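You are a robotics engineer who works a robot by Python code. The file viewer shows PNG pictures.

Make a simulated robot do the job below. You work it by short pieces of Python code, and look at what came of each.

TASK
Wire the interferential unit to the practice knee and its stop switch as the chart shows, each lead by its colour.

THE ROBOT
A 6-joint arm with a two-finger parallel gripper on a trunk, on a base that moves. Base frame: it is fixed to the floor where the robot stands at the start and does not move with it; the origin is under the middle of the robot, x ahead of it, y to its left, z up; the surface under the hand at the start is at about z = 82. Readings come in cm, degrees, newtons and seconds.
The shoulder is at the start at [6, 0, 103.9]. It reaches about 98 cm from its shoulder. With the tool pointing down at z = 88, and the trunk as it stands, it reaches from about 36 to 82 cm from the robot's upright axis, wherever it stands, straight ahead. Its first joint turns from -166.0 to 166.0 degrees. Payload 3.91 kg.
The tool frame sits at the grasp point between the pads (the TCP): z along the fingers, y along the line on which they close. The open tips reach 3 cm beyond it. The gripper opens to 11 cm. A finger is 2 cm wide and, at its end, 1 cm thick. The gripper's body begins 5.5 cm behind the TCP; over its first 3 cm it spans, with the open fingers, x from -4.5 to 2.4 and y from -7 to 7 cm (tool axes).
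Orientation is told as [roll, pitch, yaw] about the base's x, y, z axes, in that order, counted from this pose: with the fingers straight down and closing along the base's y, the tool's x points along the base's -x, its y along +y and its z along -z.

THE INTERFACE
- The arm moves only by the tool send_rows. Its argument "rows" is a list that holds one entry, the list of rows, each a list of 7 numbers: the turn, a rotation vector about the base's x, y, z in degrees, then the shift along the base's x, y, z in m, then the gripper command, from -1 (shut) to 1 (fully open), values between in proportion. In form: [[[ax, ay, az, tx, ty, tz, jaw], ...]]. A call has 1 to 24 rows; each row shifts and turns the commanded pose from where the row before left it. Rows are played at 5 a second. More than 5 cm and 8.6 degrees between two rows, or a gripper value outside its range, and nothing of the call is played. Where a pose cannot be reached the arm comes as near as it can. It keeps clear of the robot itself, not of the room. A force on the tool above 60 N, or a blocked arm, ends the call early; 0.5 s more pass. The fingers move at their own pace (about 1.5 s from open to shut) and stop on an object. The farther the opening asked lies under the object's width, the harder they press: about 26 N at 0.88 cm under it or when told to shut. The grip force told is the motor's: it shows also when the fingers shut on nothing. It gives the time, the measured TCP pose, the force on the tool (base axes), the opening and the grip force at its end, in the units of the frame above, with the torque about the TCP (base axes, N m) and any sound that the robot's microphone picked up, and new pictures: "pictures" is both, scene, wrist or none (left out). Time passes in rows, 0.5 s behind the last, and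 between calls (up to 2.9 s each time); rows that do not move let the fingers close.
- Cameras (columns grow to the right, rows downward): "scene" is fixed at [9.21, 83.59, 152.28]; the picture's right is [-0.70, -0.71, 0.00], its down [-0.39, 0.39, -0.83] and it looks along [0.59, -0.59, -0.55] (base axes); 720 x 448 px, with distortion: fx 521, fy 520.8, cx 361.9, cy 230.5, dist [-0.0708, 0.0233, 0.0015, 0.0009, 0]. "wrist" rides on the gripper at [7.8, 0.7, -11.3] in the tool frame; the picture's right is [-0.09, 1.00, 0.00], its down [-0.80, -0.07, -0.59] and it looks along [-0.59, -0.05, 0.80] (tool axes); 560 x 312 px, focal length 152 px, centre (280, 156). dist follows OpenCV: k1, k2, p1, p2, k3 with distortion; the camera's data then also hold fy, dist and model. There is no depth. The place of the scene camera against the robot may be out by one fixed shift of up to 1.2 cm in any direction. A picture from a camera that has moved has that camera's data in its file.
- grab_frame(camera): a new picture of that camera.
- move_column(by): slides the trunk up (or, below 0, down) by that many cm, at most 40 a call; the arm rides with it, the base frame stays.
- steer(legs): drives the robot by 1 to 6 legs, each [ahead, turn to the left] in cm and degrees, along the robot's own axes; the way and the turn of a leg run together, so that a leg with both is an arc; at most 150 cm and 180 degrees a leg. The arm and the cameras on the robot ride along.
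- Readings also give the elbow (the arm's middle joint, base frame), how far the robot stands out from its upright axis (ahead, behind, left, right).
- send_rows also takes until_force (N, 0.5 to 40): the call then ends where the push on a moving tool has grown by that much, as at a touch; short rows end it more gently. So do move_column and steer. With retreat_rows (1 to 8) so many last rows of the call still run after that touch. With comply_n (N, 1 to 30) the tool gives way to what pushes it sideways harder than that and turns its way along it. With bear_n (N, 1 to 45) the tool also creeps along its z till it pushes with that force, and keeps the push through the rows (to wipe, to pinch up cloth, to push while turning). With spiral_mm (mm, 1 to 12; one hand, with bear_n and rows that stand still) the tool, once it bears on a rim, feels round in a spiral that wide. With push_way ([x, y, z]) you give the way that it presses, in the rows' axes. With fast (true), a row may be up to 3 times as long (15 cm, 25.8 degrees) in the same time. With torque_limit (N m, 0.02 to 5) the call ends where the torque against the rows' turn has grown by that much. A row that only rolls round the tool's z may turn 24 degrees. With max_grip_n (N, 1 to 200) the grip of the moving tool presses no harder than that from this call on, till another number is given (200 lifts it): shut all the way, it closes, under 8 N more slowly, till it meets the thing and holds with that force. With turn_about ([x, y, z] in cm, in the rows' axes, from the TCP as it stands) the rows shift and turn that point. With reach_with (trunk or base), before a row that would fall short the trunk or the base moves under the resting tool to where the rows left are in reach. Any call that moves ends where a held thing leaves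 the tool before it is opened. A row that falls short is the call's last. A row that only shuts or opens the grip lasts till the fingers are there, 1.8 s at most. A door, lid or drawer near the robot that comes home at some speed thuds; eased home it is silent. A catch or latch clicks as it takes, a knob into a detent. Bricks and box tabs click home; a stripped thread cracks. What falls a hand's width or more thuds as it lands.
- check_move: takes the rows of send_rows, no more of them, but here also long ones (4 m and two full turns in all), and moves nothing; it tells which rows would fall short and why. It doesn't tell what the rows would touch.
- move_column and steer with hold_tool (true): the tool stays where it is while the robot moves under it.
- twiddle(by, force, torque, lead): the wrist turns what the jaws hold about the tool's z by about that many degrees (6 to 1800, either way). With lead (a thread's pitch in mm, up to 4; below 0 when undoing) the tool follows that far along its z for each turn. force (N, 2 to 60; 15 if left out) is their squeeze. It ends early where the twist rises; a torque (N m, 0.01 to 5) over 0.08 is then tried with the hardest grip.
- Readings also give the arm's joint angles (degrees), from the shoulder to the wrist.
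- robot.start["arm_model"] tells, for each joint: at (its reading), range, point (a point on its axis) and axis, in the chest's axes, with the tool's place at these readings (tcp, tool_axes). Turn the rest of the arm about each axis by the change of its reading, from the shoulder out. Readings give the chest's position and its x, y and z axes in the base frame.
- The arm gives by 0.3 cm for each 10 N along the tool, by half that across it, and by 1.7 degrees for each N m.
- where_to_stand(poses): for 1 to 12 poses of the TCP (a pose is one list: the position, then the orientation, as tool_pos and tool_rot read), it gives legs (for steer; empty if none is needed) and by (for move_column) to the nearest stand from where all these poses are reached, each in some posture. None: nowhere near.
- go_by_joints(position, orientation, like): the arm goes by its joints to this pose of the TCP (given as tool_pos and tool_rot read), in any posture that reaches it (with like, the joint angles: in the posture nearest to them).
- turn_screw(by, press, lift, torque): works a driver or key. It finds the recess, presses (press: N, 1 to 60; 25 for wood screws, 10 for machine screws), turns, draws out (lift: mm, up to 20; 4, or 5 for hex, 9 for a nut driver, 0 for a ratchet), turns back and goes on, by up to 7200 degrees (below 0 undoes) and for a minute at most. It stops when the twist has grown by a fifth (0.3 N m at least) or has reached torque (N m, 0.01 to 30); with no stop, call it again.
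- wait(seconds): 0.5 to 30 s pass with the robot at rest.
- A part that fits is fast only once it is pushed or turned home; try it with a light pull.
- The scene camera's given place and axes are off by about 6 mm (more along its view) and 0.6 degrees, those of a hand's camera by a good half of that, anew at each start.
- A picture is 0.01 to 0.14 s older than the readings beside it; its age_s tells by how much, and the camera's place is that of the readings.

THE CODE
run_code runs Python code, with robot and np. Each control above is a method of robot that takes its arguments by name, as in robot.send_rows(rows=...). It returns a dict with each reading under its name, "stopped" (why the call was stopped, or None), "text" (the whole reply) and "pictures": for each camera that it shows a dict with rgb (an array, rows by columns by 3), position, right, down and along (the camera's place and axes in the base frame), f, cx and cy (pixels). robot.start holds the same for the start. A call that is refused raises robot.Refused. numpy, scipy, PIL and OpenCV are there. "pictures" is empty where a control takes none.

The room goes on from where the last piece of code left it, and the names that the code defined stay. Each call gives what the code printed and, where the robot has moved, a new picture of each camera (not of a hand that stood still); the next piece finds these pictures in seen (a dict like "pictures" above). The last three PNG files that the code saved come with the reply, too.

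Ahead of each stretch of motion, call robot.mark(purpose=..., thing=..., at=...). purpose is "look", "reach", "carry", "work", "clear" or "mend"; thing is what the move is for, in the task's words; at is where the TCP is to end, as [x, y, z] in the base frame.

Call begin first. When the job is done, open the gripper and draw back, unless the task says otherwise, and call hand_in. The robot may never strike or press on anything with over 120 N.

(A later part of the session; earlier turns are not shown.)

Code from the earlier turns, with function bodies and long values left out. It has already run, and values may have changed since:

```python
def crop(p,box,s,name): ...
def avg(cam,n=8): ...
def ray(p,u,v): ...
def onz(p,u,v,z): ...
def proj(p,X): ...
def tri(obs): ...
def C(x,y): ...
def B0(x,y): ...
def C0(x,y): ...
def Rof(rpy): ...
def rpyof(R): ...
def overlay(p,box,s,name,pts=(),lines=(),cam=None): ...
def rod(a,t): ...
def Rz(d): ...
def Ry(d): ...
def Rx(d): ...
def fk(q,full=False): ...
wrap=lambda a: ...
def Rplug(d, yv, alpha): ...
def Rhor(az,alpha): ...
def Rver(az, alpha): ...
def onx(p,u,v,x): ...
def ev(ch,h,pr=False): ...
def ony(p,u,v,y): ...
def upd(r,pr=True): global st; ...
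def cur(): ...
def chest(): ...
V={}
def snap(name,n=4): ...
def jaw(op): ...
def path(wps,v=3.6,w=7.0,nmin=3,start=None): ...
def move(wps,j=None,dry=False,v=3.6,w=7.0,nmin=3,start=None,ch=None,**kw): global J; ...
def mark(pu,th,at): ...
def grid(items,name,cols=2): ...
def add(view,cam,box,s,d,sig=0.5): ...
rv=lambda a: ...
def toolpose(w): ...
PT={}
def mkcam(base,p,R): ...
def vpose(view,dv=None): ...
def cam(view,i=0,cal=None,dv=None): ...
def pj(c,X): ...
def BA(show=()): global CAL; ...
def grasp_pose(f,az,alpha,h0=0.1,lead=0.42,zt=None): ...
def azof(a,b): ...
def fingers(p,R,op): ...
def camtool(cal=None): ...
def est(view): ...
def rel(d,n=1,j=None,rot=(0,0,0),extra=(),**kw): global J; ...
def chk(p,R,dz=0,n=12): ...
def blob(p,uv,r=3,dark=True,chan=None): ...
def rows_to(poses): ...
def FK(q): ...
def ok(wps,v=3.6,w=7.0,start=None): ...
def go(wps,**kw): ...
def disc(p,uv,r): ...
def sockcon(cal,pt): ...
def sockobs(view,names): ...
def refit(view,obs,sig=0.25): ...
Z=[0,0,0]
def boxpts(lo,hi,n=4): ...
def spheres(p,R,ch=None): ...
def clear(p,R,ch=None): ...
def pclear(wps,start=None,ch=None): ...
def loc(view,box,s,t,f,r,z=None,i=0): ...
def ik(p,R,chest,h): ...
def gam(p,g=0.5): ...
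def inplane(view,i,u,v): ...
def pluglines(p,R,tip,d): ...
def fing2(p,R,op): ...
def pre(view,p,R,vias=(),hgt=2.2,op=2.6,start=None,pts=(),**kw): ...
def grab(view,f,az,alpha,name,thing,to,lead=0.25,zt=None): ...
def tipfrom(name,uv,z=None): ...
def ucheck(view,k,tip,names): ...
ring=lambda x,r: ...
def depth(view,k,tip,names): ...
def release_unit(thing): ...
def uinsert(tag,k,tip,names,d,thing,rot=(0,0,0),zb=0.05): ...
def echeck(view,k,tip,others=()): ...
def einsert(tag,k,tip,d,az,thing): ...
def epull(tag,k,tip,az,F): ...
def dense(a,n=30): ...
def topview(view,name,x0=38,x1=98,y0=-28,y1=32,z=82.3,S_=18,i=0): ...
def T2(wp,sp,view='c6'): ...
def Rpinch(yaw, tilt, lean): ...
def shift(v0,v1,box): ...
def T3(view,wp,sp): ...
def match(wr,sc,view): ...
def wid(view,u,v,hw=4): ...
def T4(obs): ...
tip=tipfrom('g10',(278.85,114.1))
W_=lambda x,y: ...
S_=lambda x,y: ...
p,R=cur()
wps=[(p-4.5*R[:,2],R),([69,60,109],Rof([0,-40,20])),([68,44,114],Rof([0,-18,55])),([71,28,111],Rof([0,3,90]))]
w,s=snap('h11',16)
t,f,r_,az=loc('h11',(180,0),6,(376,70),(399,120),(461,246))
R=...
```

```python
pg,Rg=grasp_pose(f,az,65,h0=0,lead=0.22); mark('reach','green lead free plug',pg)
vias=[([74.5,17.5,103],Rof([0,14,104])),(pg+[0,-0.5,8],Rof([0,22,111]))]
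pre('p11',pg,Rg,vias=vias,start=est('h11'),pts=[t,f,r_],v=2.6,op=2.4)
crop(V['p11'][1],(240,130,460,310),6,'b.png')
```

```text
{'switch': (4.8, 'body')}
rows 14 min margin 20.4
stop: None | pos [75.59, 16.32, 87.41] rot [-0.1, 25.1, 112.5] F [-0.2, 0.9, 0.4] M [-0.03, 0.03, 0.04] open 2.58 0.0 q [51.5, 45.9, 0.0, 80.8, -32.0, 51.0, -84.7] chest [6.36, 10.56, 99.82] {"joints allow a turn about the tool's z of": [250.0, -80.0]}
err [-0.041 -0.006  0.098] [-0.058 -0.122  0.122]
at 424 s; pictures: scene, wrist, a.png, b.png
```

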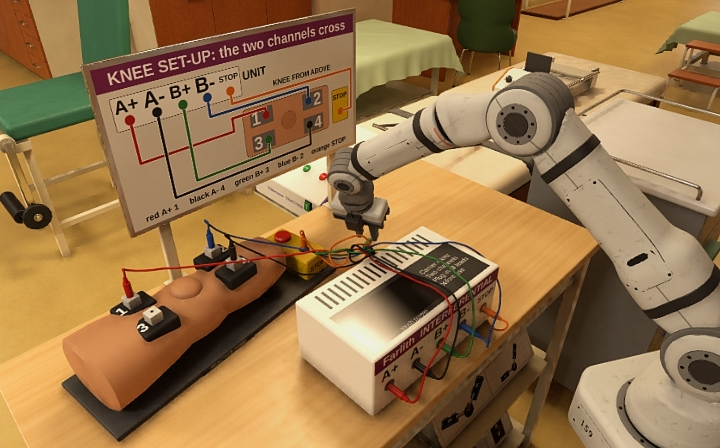

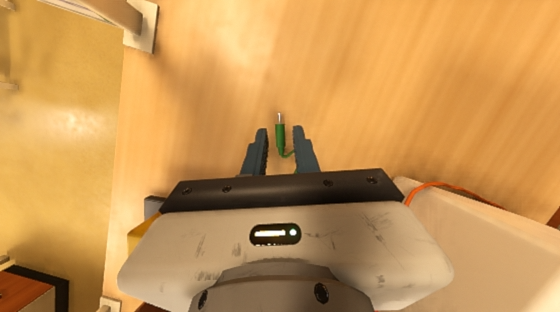

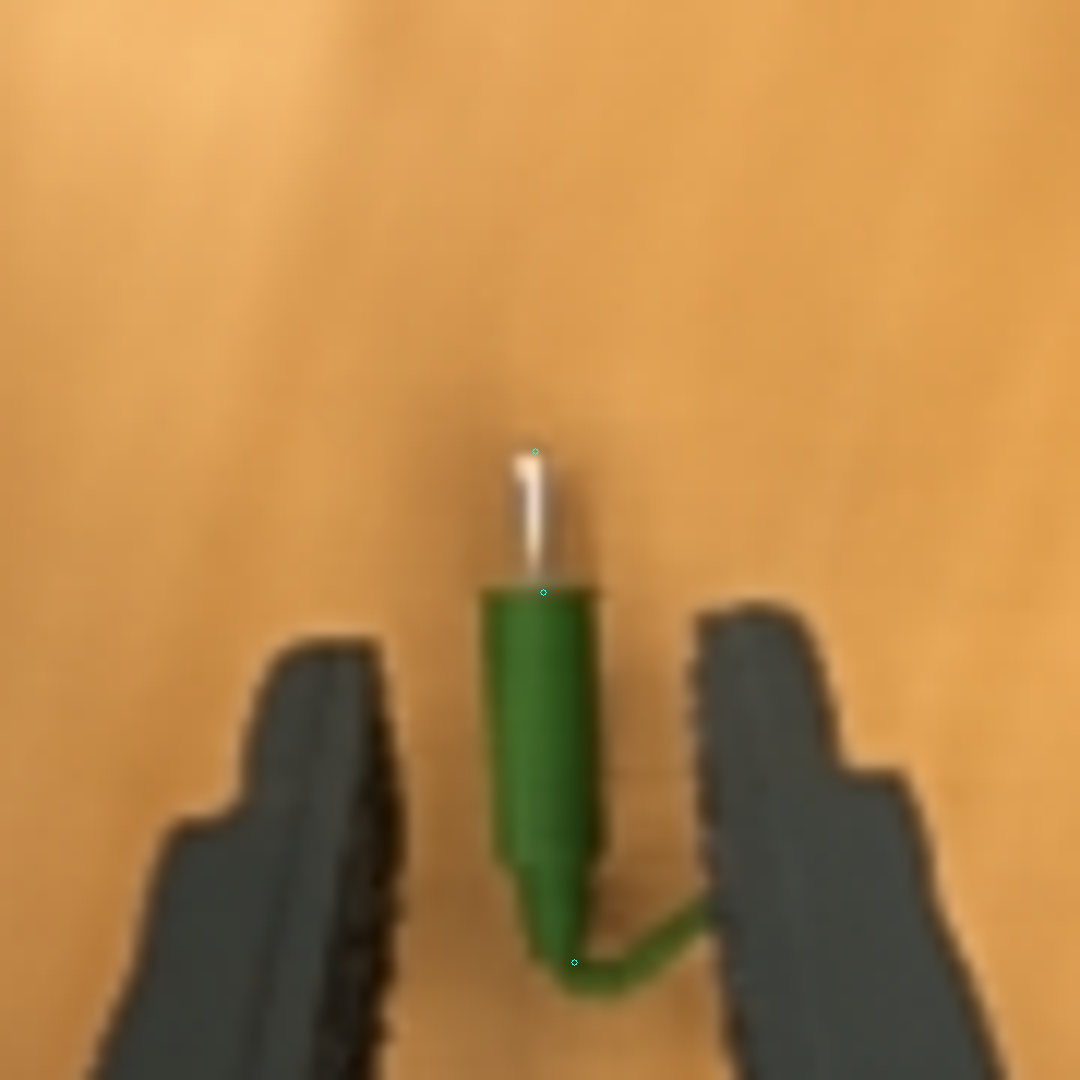

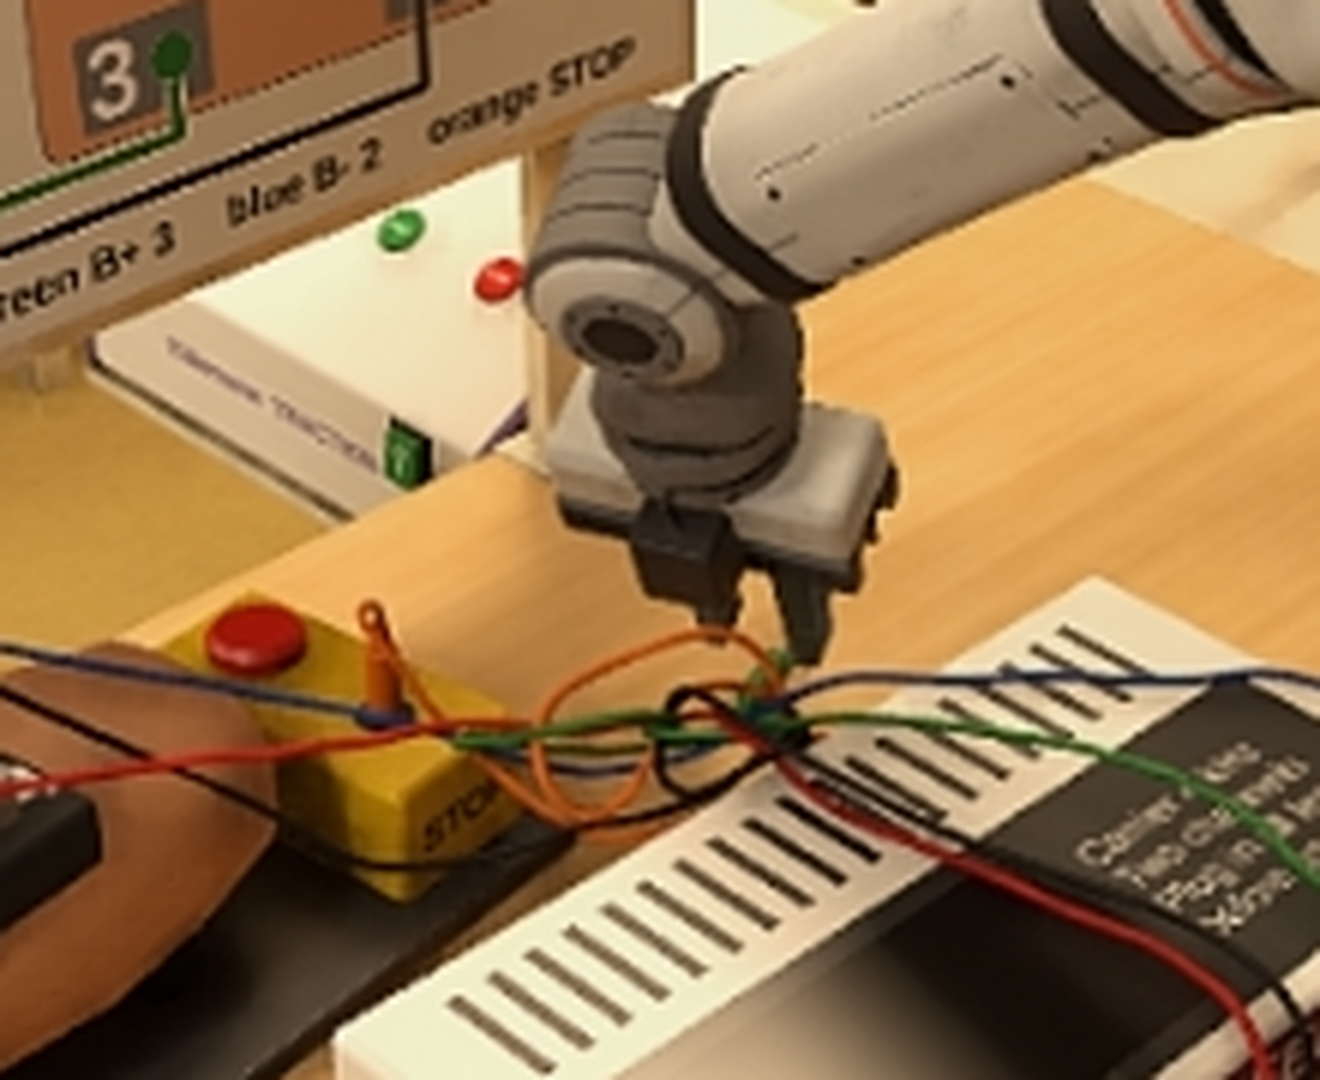

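```python
t,f,r_,az=loc('p11',(235,75),12,(530,448),(538,590),(557,962))
grab('p11',f,az,65,'g11','green lead plug to electrode 3',PT['e3']+[-2.6,-0.4,2.5],lead=0.2)
```

```text
t,f,r [77.09  12.827 82.57 ] [76.593 14.11  82.57 ] [75.234 17.669 82.57 ] az -69.02613628575456 len 1.376289118136623 5.185409904673379
rows 4 min margin 40.2
stop: None | pos [75.67, 16.39, 85.44] rot [-0.1, 25.0, 111.2] F [0.0, 0.7, 0.5] M [-0.02, -0.01, 0.0] open 2.58 0.0 q [51.5, 47.8, 0.0, 80.3, -32.3, 50.3, -82.8] chest [6.35, 10.56, 99.82] {"joints allow a turn about the tool's z of": [250.0, -90.0]}
err [-0.073  0.063 -0.022] [ 0.033 -0.085  0.268]
stop: None | pos [75.75, 16.42, 85.24] rot [-0.1, 25.1, 111.3] F [-0.1, 0.0, -0.1] M [-0.01, 0.03, 0.0] open 2.3 0.0 q [51.5, 48.0, 0.0, 80.3, -32.4, 50.2, -82.6] chest [6.35, 10.56, 99.81] {"joints allow a turn about the tool's z of": [250.0, -90.0], 'a touch in row 6; it went on from row 8': ''}
aim [75.743 16.327 85.112]
stop: None | pos [75.76, 16.44, 85.21] rot [-0.1, 25.1, 110.8] F [0.0, -0.2, 0.2] M [0.01, -0.01, 0.0] open 1.08 25.7 q [51.5, 48.2, 0.0, 80.1, -32.3, 50.5, -82.2] chest [6.35, 10.56, 99.82] {'mean force': [-0.21, -0.03, 0.09], "joints allow a turn about the tool's z of": [250.0, -90.0]}
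stop: None | pos [75.75, 16.27, 86.8] rot [-0.1, 25.1, 110.8] F [-0.2, -0.5, 0.1] M [0.01, 0.01, 0.0] open 1.07 26.2 q [51.5, 47.0, 0.0, 79.9, -31.7, 51.7, -83.3] chest [6.28, 10.48, 99.78] {"joints allow a turn about the tool's z of": [250.0, -90.0]}
scene box (np.int64(340), np.int64(210), np.int64(400), np.int64(260))
at 429 s; pictures: scene, wrist, a.png, b.png
```

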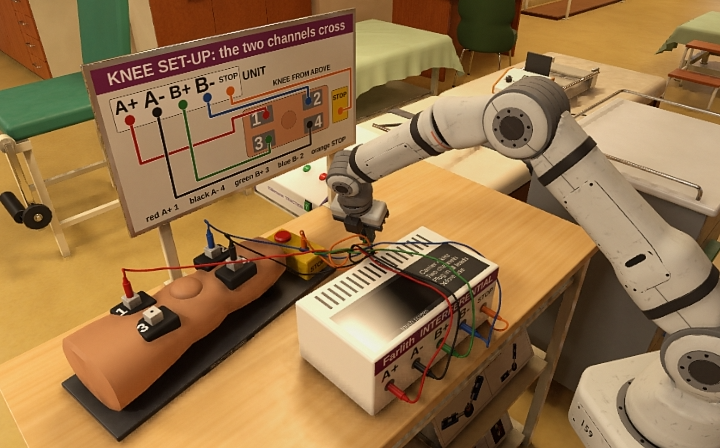

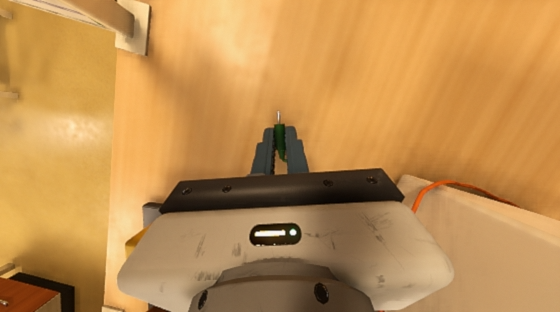

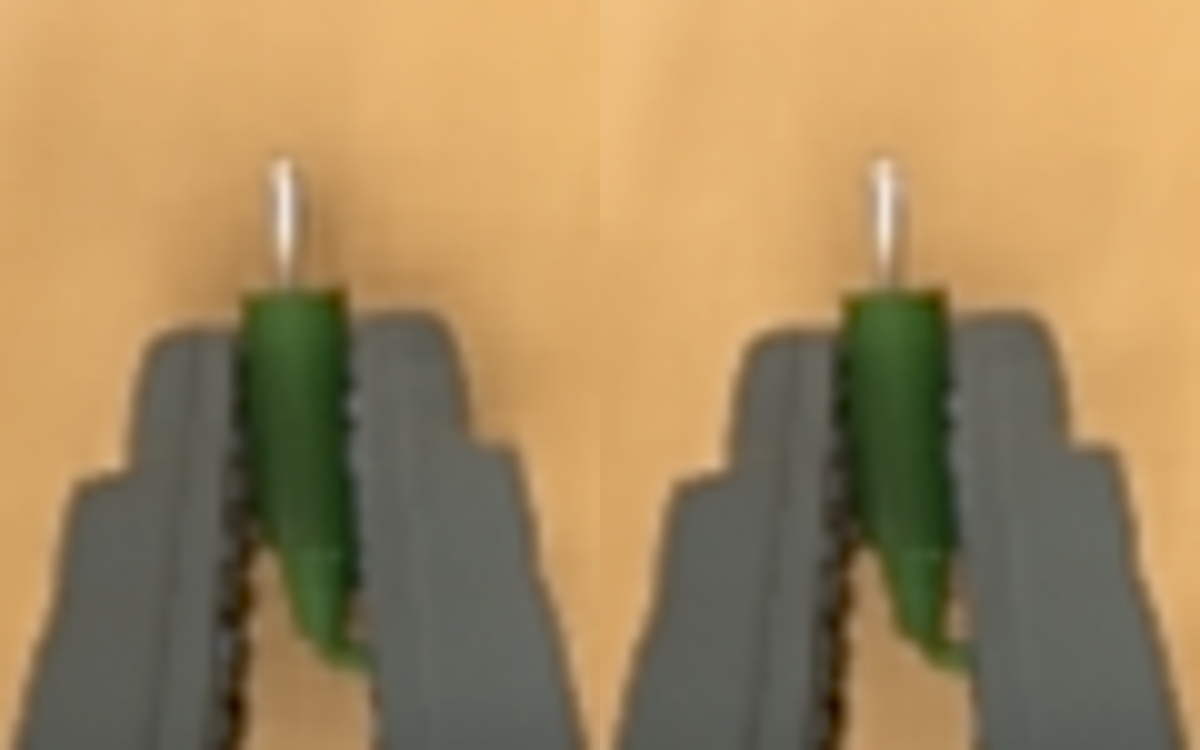

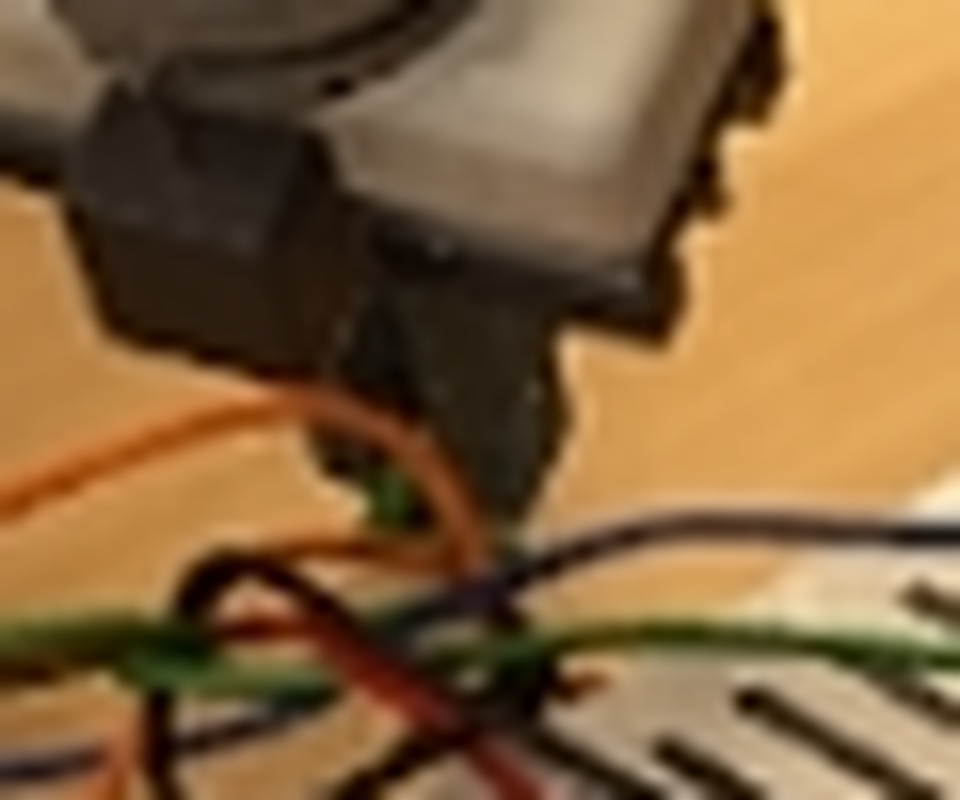

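```python
tip=tipfrom('g11',(278.3,110.5))
Re=Rver(10,65); pe=PT['e3']-Re@tip; print(pe); mark('carry','green lead plug to electrode 3',pe)
wps=[([74.5,14,98],Rof([0,15,100])),([70,22,112],Rof([0,-5,58])),([67.5,36,119],Rof([0,-22,20])),([67.5,50,115],Rof([0,-38,8])),([69,57,108],Rof([0,-52,8]))]
print(pclear(wps)); go(wps,v=2.8)
w,s=snap('d7',8); crop(s,(60,110,540,430),3,'a.png'); crop(gam(w,.8),(0,0,400,190),3,'b.png')
```

```text
tip [ 2.399 -0.035  3.971]
[71.477 64.999 99.581]
{'switch': (4.5, 'body')}
rows 28 min margin 27.3
stop: None | pos [69.08, 57.06, 107.81] rot [-0.2, -52.4, 8.3] F [0.1, -1.9, -0.1] M [-0.04, 0.01, -0.03] open 1.08 26.4 q [17.4, 30.1, 0.0, 84.8, -57.9, 31.5, 75.8] chest [6.31, 10.48, 99.79] {"joints allow a turn about the tool's z of": [90.0, -240.0]}
err [ 0.08  0.06 -0.19] [-0.065 -0.413  0.142]
at 436 s; pictures: scene, wrist, a.png, b.png
```

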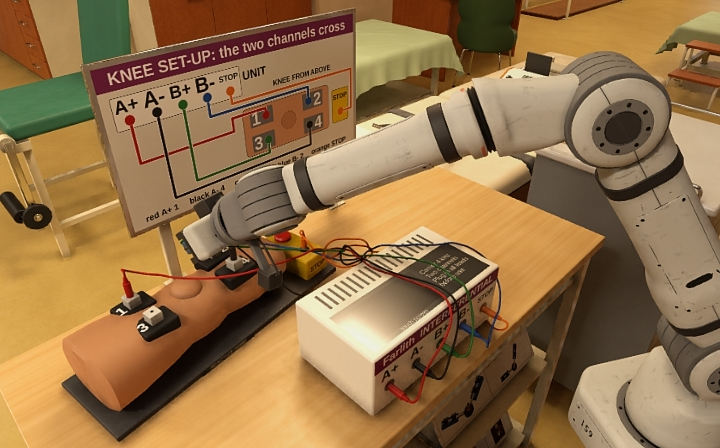

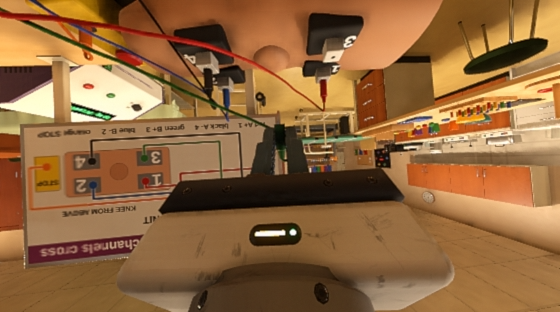

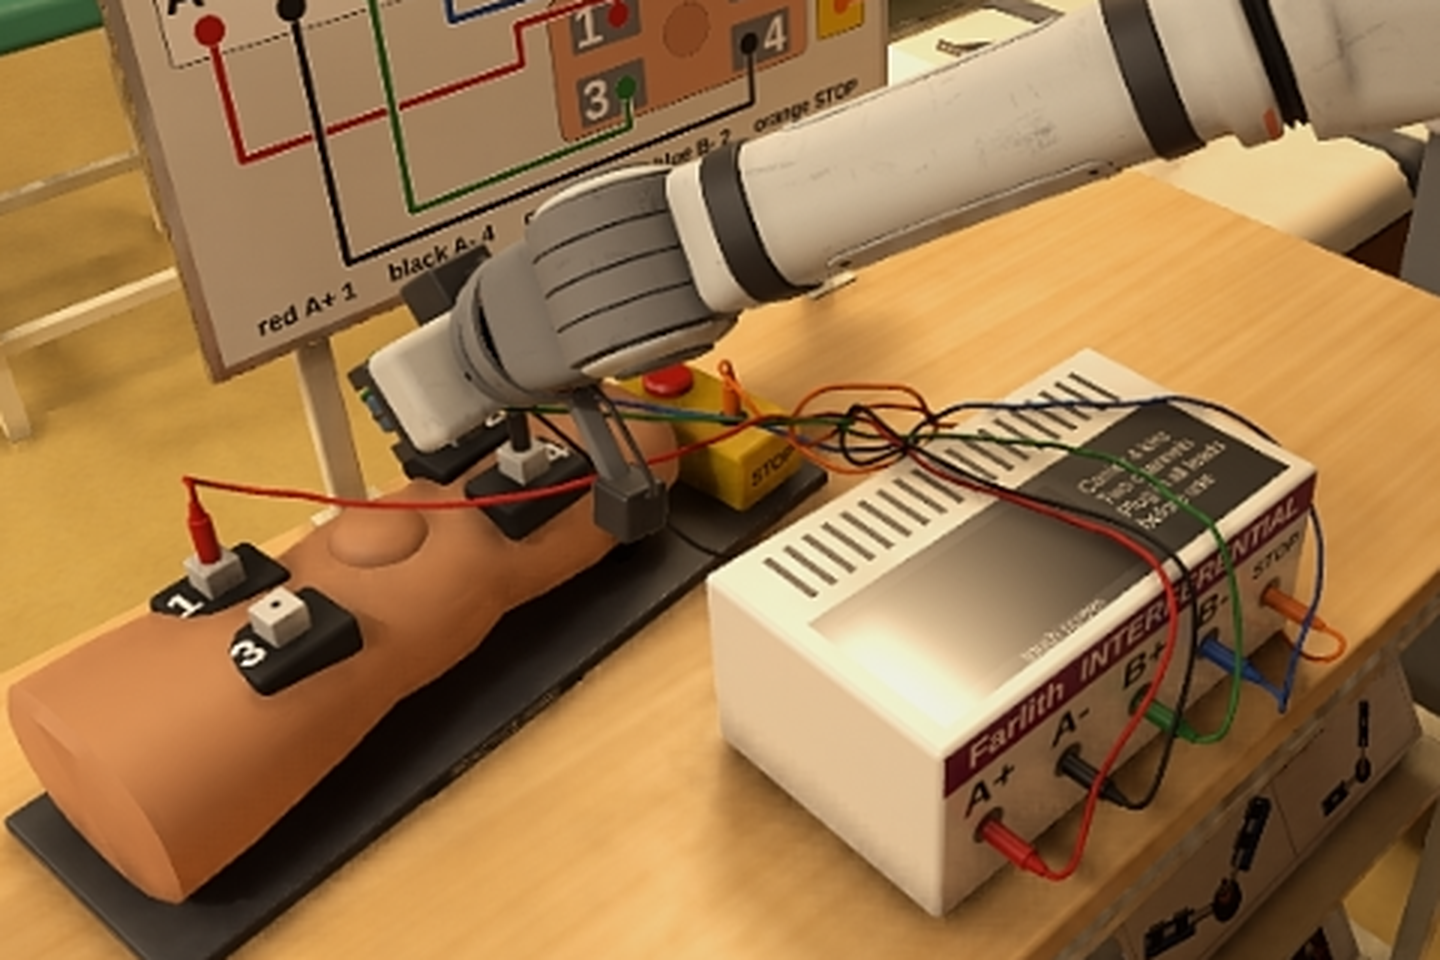

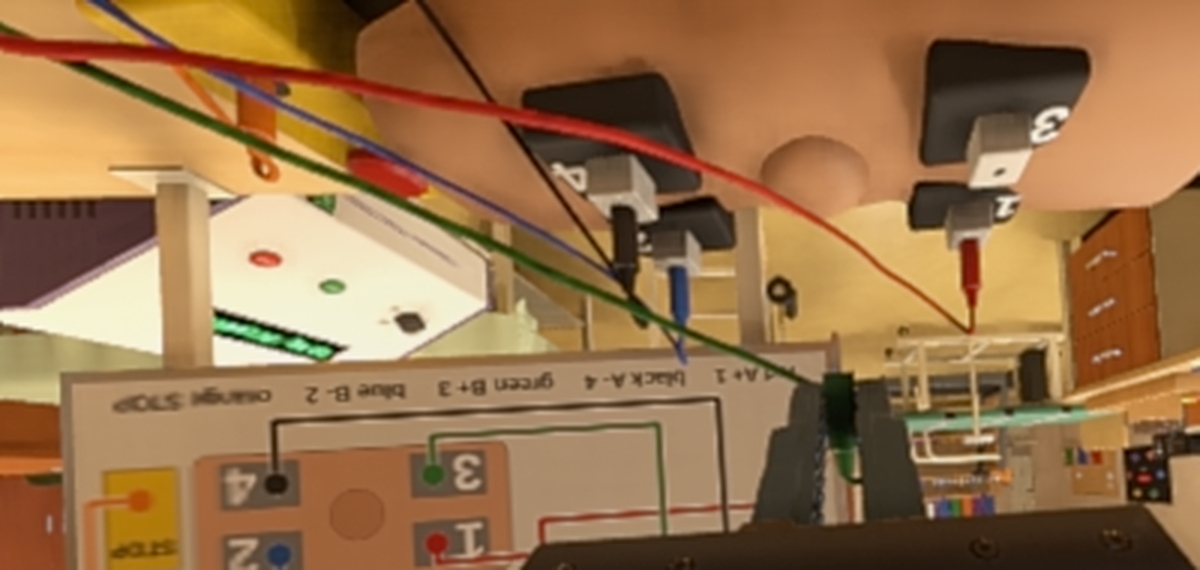

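```python
w,s=snap('d7',24)
crop(gam(w,.55),(235,90,325,180),13,'a.png'); crop(gam(s,.6),(160,210,240,275),16,'b.png')
```

```text
at 436 s; pictures: a.png, b.png
```

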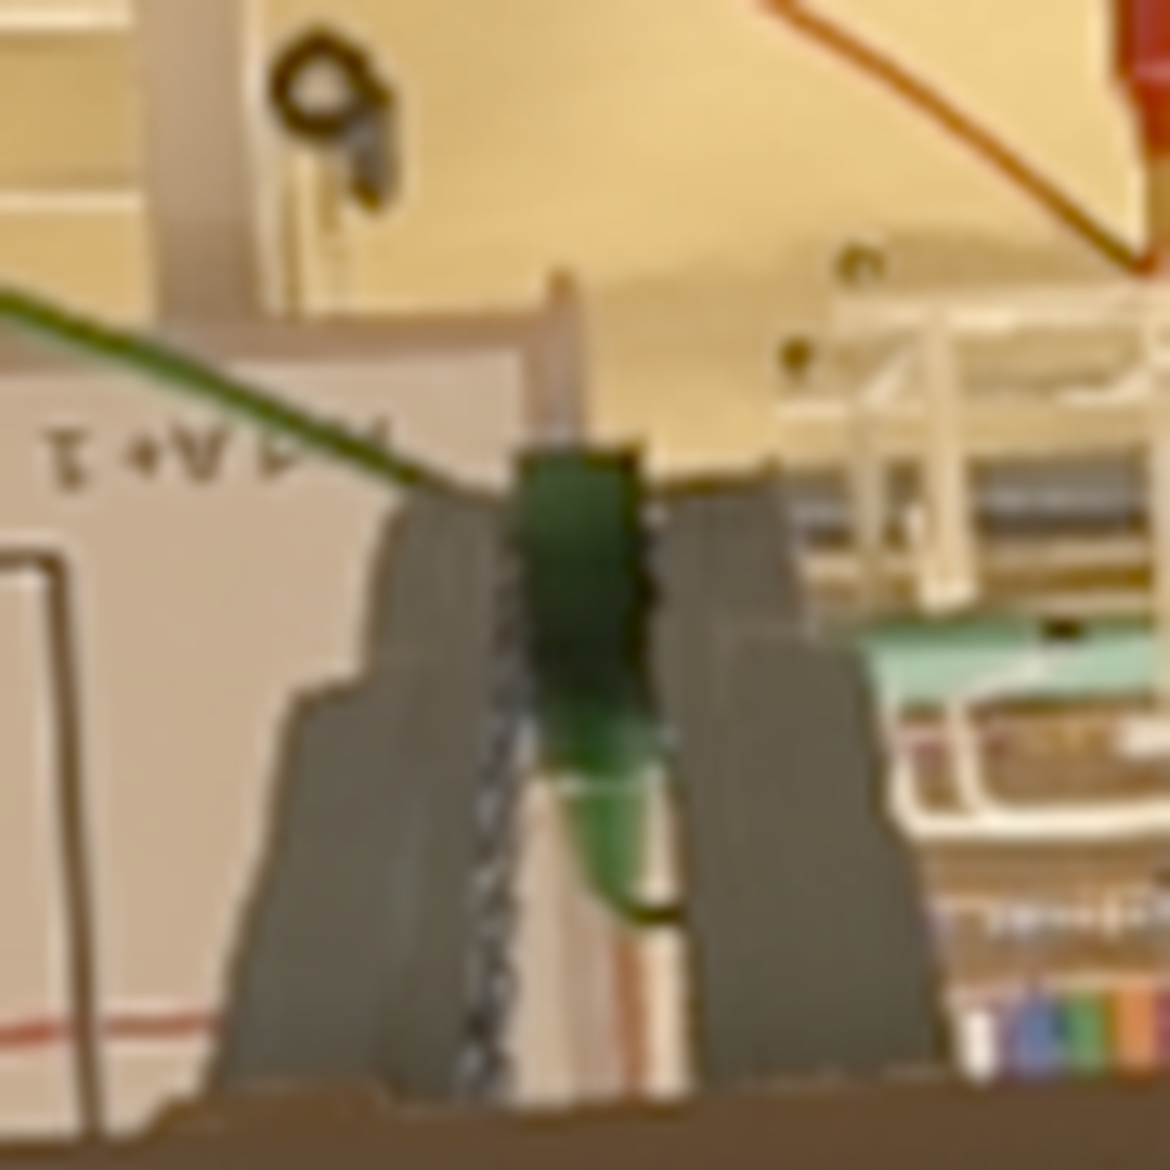

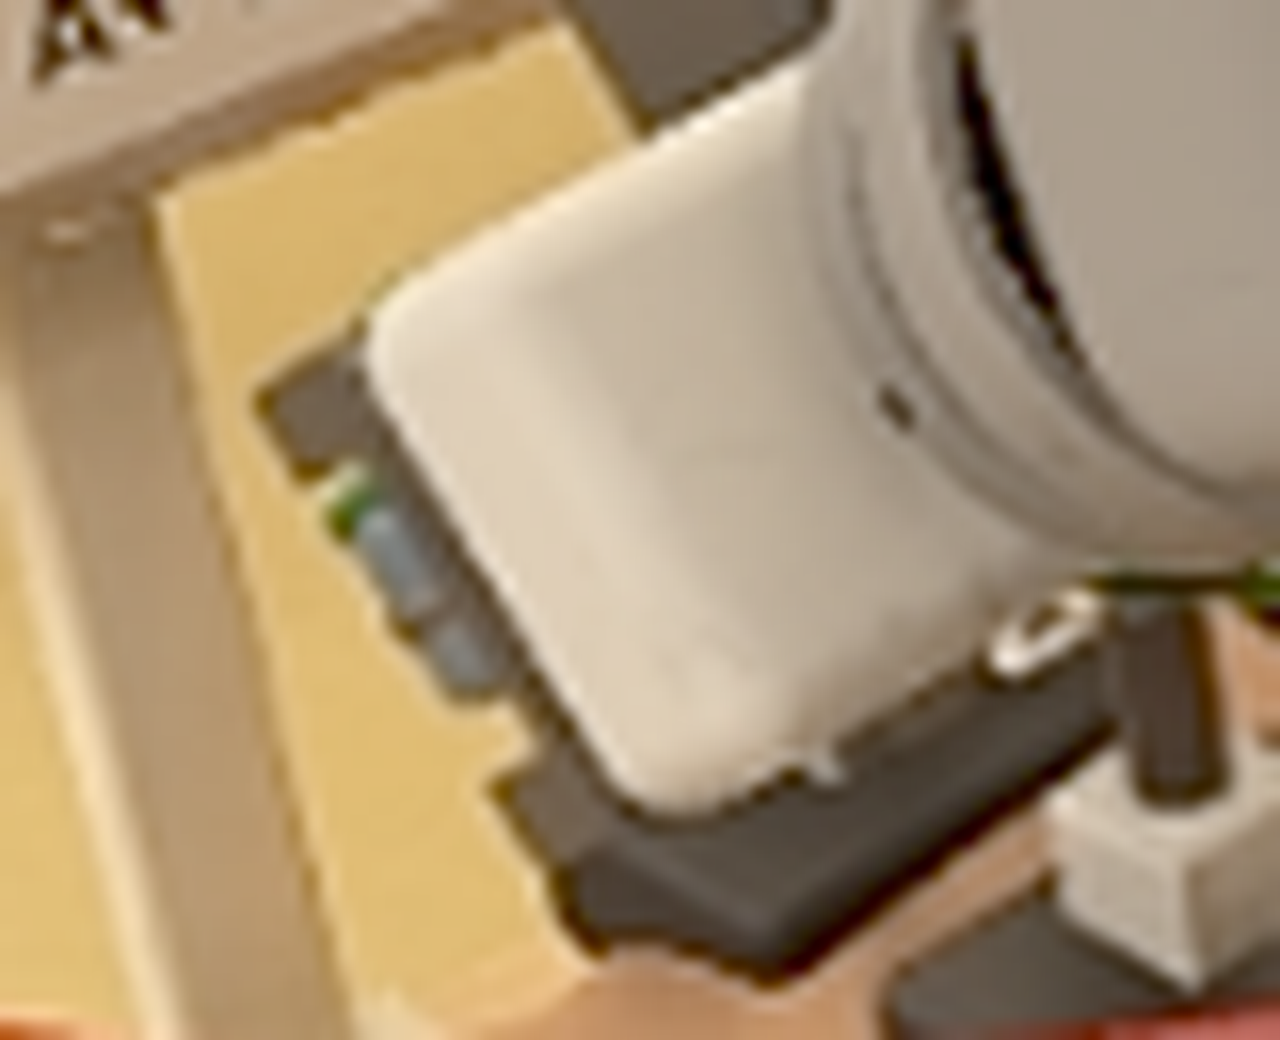

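```python
p,R=vpose('d7')
def tray(i,u,v):
    o,r=ray(cam('d7',i),u,v); return R.T@(o-p),R.T@r
for y in (0.8,1.3,1.8,2.3):
    o,r=tray(1,160+345/16,210+510/16); print('green',(o+r*(y-o[1])/r[1]).round(2))
o,r=tray(1,160+362/16,210+520/16); print('finger corner',(o+r*(1.55-o[1])/r[1]).round(2))
def plane(i,a,b):
    o,r1=tray(i,*a); _,r2=tray(i,*b); n=np.cross(r1,r2); n/=np.linalg.norm(n); return n,n@o
n1,c1=plane(0,(100,157/3),(235+420/13,90+485/13)); n2,c2=plane(1,(160+1100/16,210+583/16),(60+700/3,110+420/3))
for y in (-20,-5,-1.5,0,1.5): print(y,np.linalg.solve(np.array([n1,n2,[0,1,0]]),[c1,c2,y]).round(2))
print(np.degrees(np.arccos(abs(n1@n2))))
```

```text
green [-1.23  0.8   4.6 ]
green [-1.22  1.3   3.5 ]
green [-1.21  1.8   2.39]
green [-1.21  2.3   1.28]
finger corner [-1.06  1.55  2.74]
-20 [ 12.25 -20.     3.69]
-5 [ 2.98 -5.    3.66]
-1.5 [ 0.82 -1.5   3.65]
0 [-0.11  0.    3.65]
1.5 [-1.03  1.5   3.64]
12.017154743121647
at 436 s; pictures: none, as the robot has not moved
```

```python
Re=Rver(0,65); pe=PT['e3']-Re@tip
wps=[([70.3,60,103],Rver(0,64)),(pe+[0,0,1.3],Re)]
print(pclear(wps)); go(wps,v=1.3,until_force=4)
w,s=snap('d8',12); crop(s,(60,110,540,430),3,'a.png'); crop(gam(w,.8),(0,0,400,190),3,'b.png'); crop(gam(w,.6),(235,80,325,180),12,'c.png')
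```

```text
{}
rows 12 min margin 31.6
stop: None | pos [71.41, 65.44, 100.94] rot [0.1, -64.6, -0.2] F [-0.6, -0.6, -0.4] M [0.0, 0.01, 0.03] open 1.08 26.2 q [10.4, 46.9, 0.0, 72.2, -82.9, 43.4, 106.5] chest [6.3, 10.49, 99.79] {"joints allow a turn about the tool's z of": [60.0, -280.0]}
err [-0.034 -0.008  0.059] [ 0.043  0.4   -0.11 ]
at 441 s; pictures: scene, wrist, a.png, b.png, c.png
```

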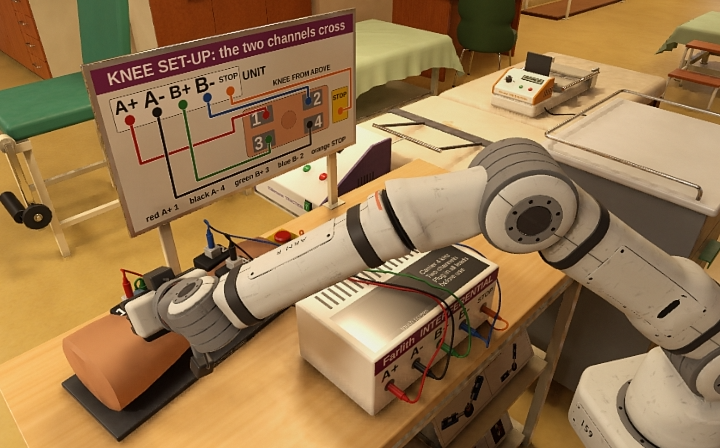

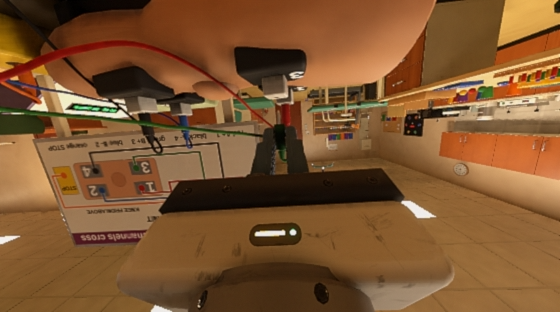

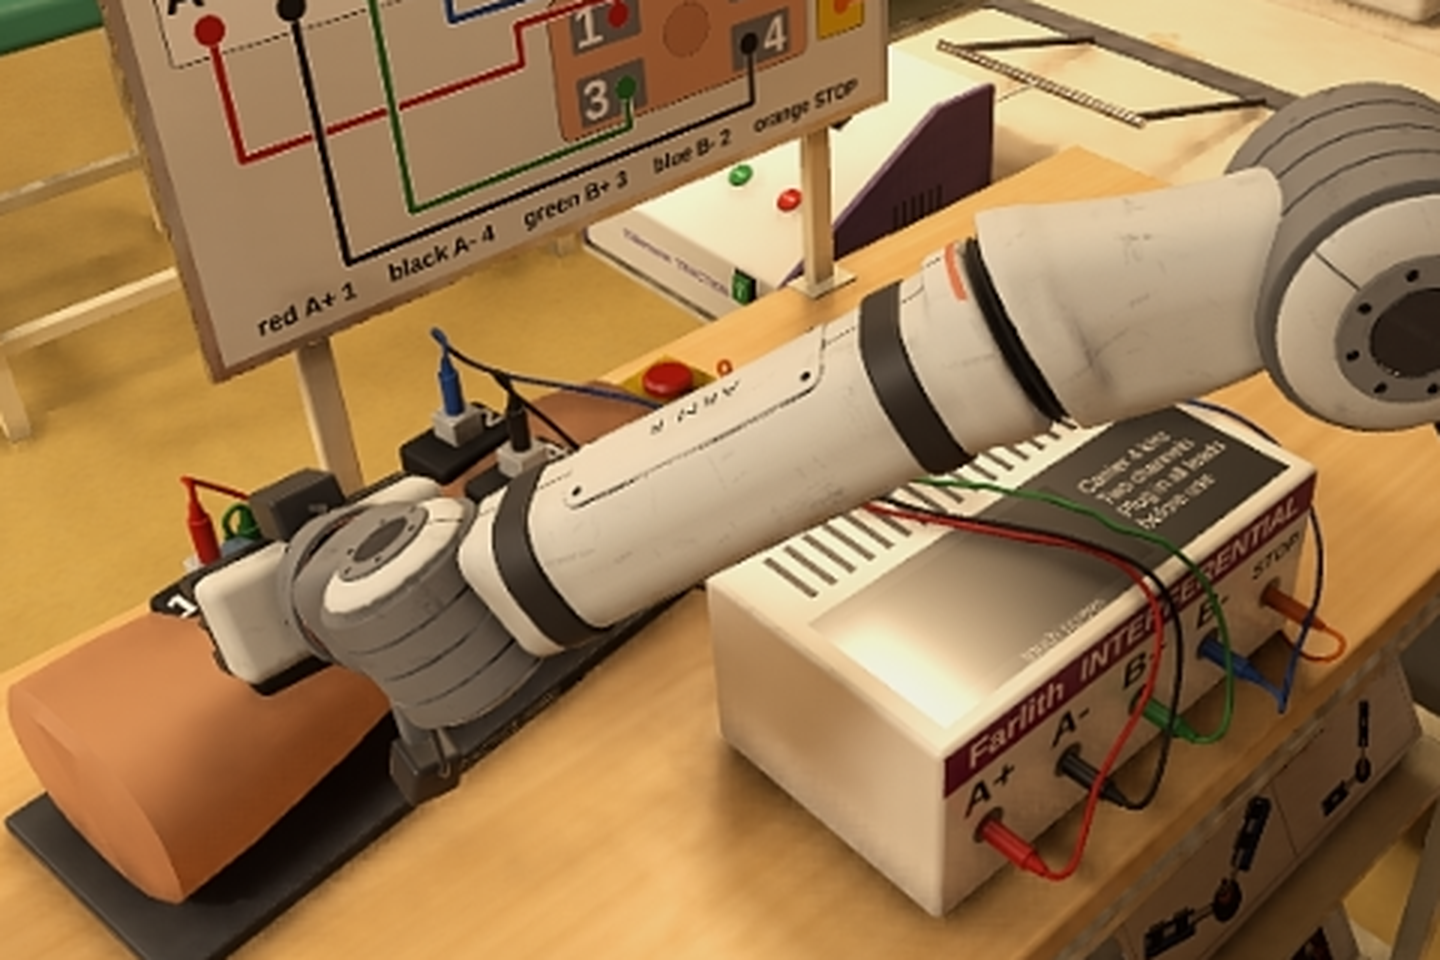

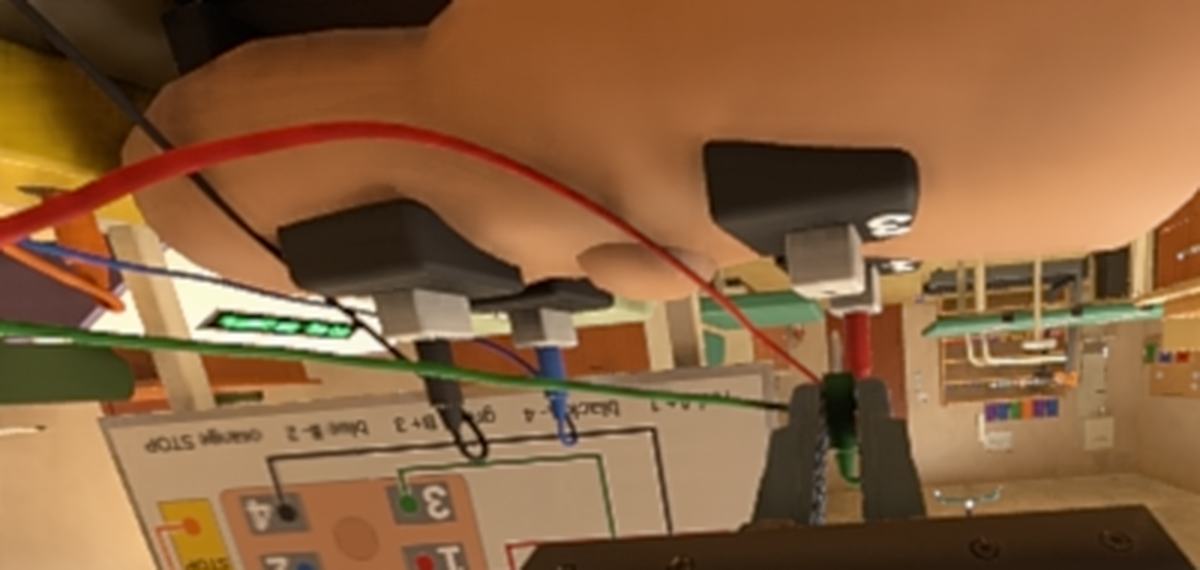

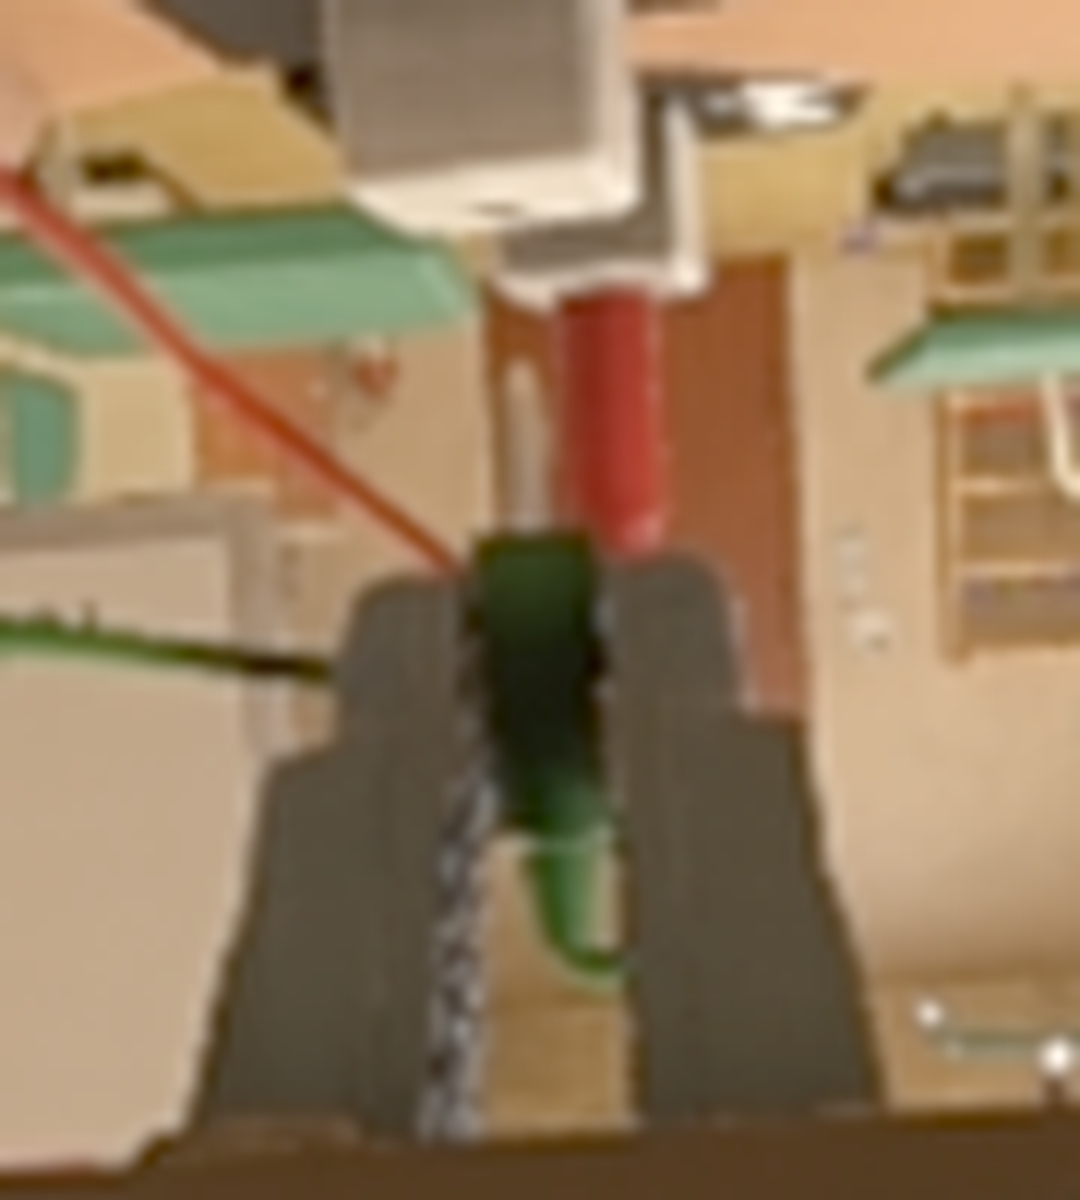

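```python
c=cam('d8'); uv=np.array([235+503/12,80+209/12]); p,R=vpose('d8')
print(uv-pj(c,PT['e3']),blob(V['d8'][0],uv,1.8)-pj(c,PT['e3']),'pin',np.array([235+522/12,80+362/12])-pj(c,p+R@tip),PT['e3']-p-R@tip)
refit('d8',{'e3':uv}); p,R=vpose('d8'); d=PT['e3']-p-R@tip; print(d)
print(shift('v0','d8',(55,335,125,440)))
```

```text
[-0.355 -0.197] [-0.611 -0.051] pin [ 0.2   -0.333] [ 0.088 -0.002 -1.291]
dv [ 0.004  0.029  0.018  0.005 -0.002  0.002]
[ 0.083 -0.031 -1.309]
(array([-0.01, -0.06], dtype=float32), 1.0)
at 441 s; pictures: none, as the robot has not moved
```

```python
d=d+[-0.02,-0.04,0]
d,done=einsert('d8','e3',tip,d,0,'green lead plug into electrode 3'); print(done)
vv='d8j' if 'd8j' in V else 'd8i'
crop(gam(V[vv][0],.7),(235,80,325,180),10,'a.png')
```

```text
stop: stopped in row 16: the force on the tool changed by as much as was asked; the commanded pose now lies on the row's line, as far along as the tool got | pos [71.43, 65.32, 98.62] rot [0.2, -64.7, -0.2] F [1.1, -0.5, 1.7] M [-0.01, -0.05, -0.01] open 1.08 26.3 q [10.5, 48.3, 0.0, 73.2, -85.7, 43.1, 110.2] chest [6.29, 10.48, 99.78] {"joints allow a turn about the tool's z of": [60.0, -280.0], 'stopped in row 16': "the force on the tool changed by as much as was asked; the commanded pose now lies on the row's line, as far along as the tool got"}
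hole-tip [0.138 0.073 0.874]
stop: None | pos [71.34, 65.43, 98.12] rot [0.5, -65.5, -0.4] F [-2.7, -1.5, 10.4] M [-0.03, -0.21, -0.02] open 1.08 25.5 q [10.5, 49.0, 0.0, 73.4, -87.3, 43.3, 112.0] chest [6.43, 10.54, 99.97] {'mean force': [-2.42, -0.82, 10.45], "joints allow a turn about the tool's z of": [60.0, -280.0], 'heard': 'snap'}
hole-tip [0.11  0.034 1.456]
True
at 446 s; pictures: scene, wrist, a.png
```

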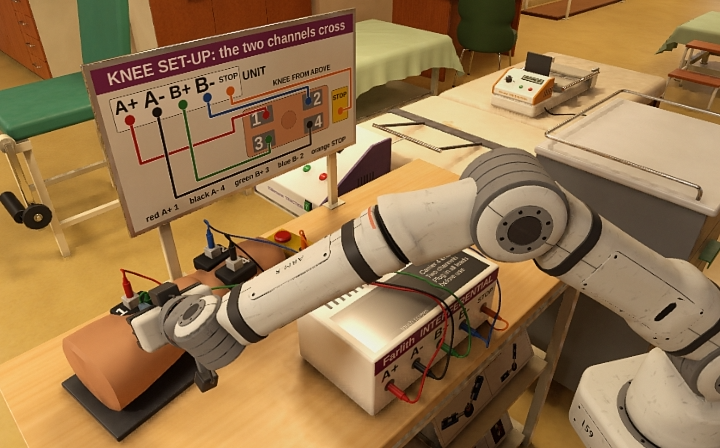

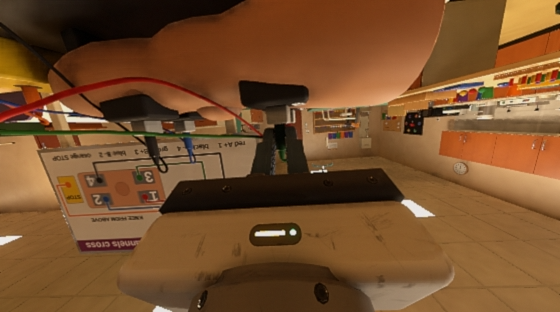

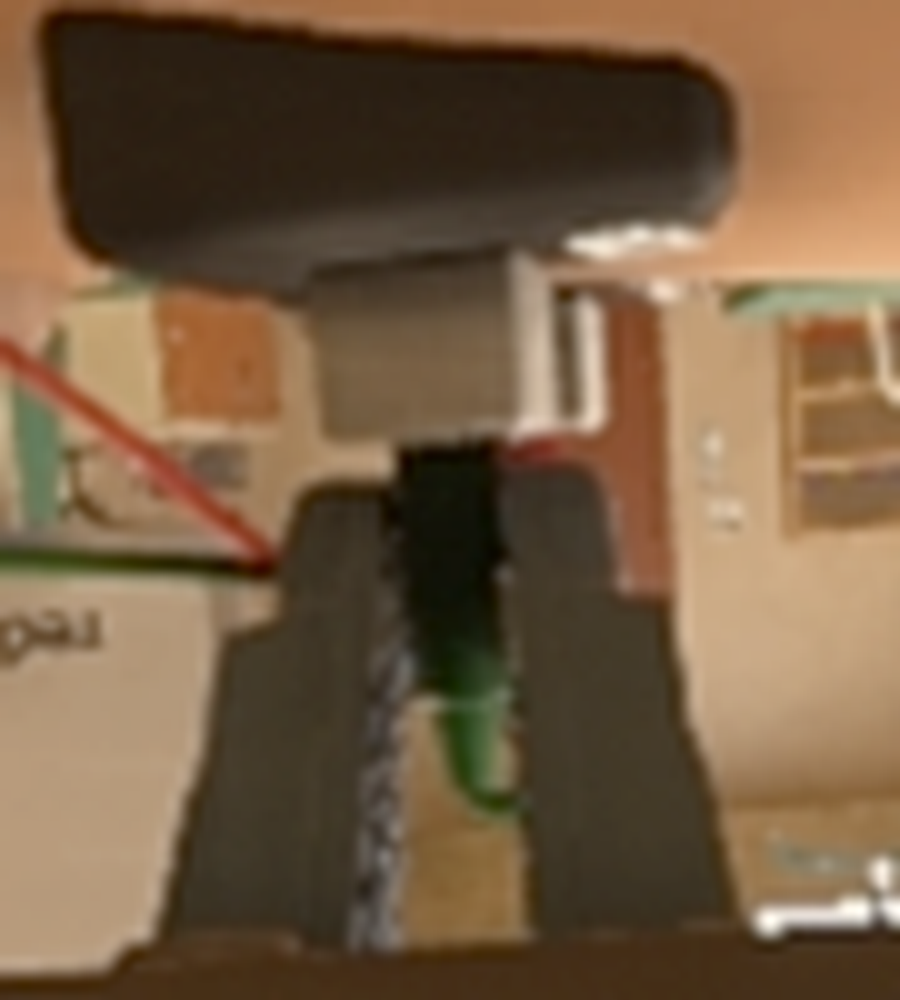

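```python
r,d=epull('d8k','e3',tip,0,11.8)
crop(gam(V['d8k'][0],.7),(235,80,325,180),10,'a.png')
```

```text
stop: None | pos [71.3, 65.5, 98.25] rot [0.0, -64.4, 0.0] F [-3.3, -1.1, -2.3] M [-0.02, 0.08, 0.0] open 1.08 26.4 q [10.5, 48.7, 0.0, 73.1, -85.5, 43.0, 110.1] chest [6.41, 10.58, 99.85] {'mean force': [-2.89, -0.71, -1.77], "joints allow a turn about the tool's z of": [60.0, -280.0]}
hole-tip [ 0.252 -0.029  1.367]
at 448 s; pictures: scene, wrist, a.png
```

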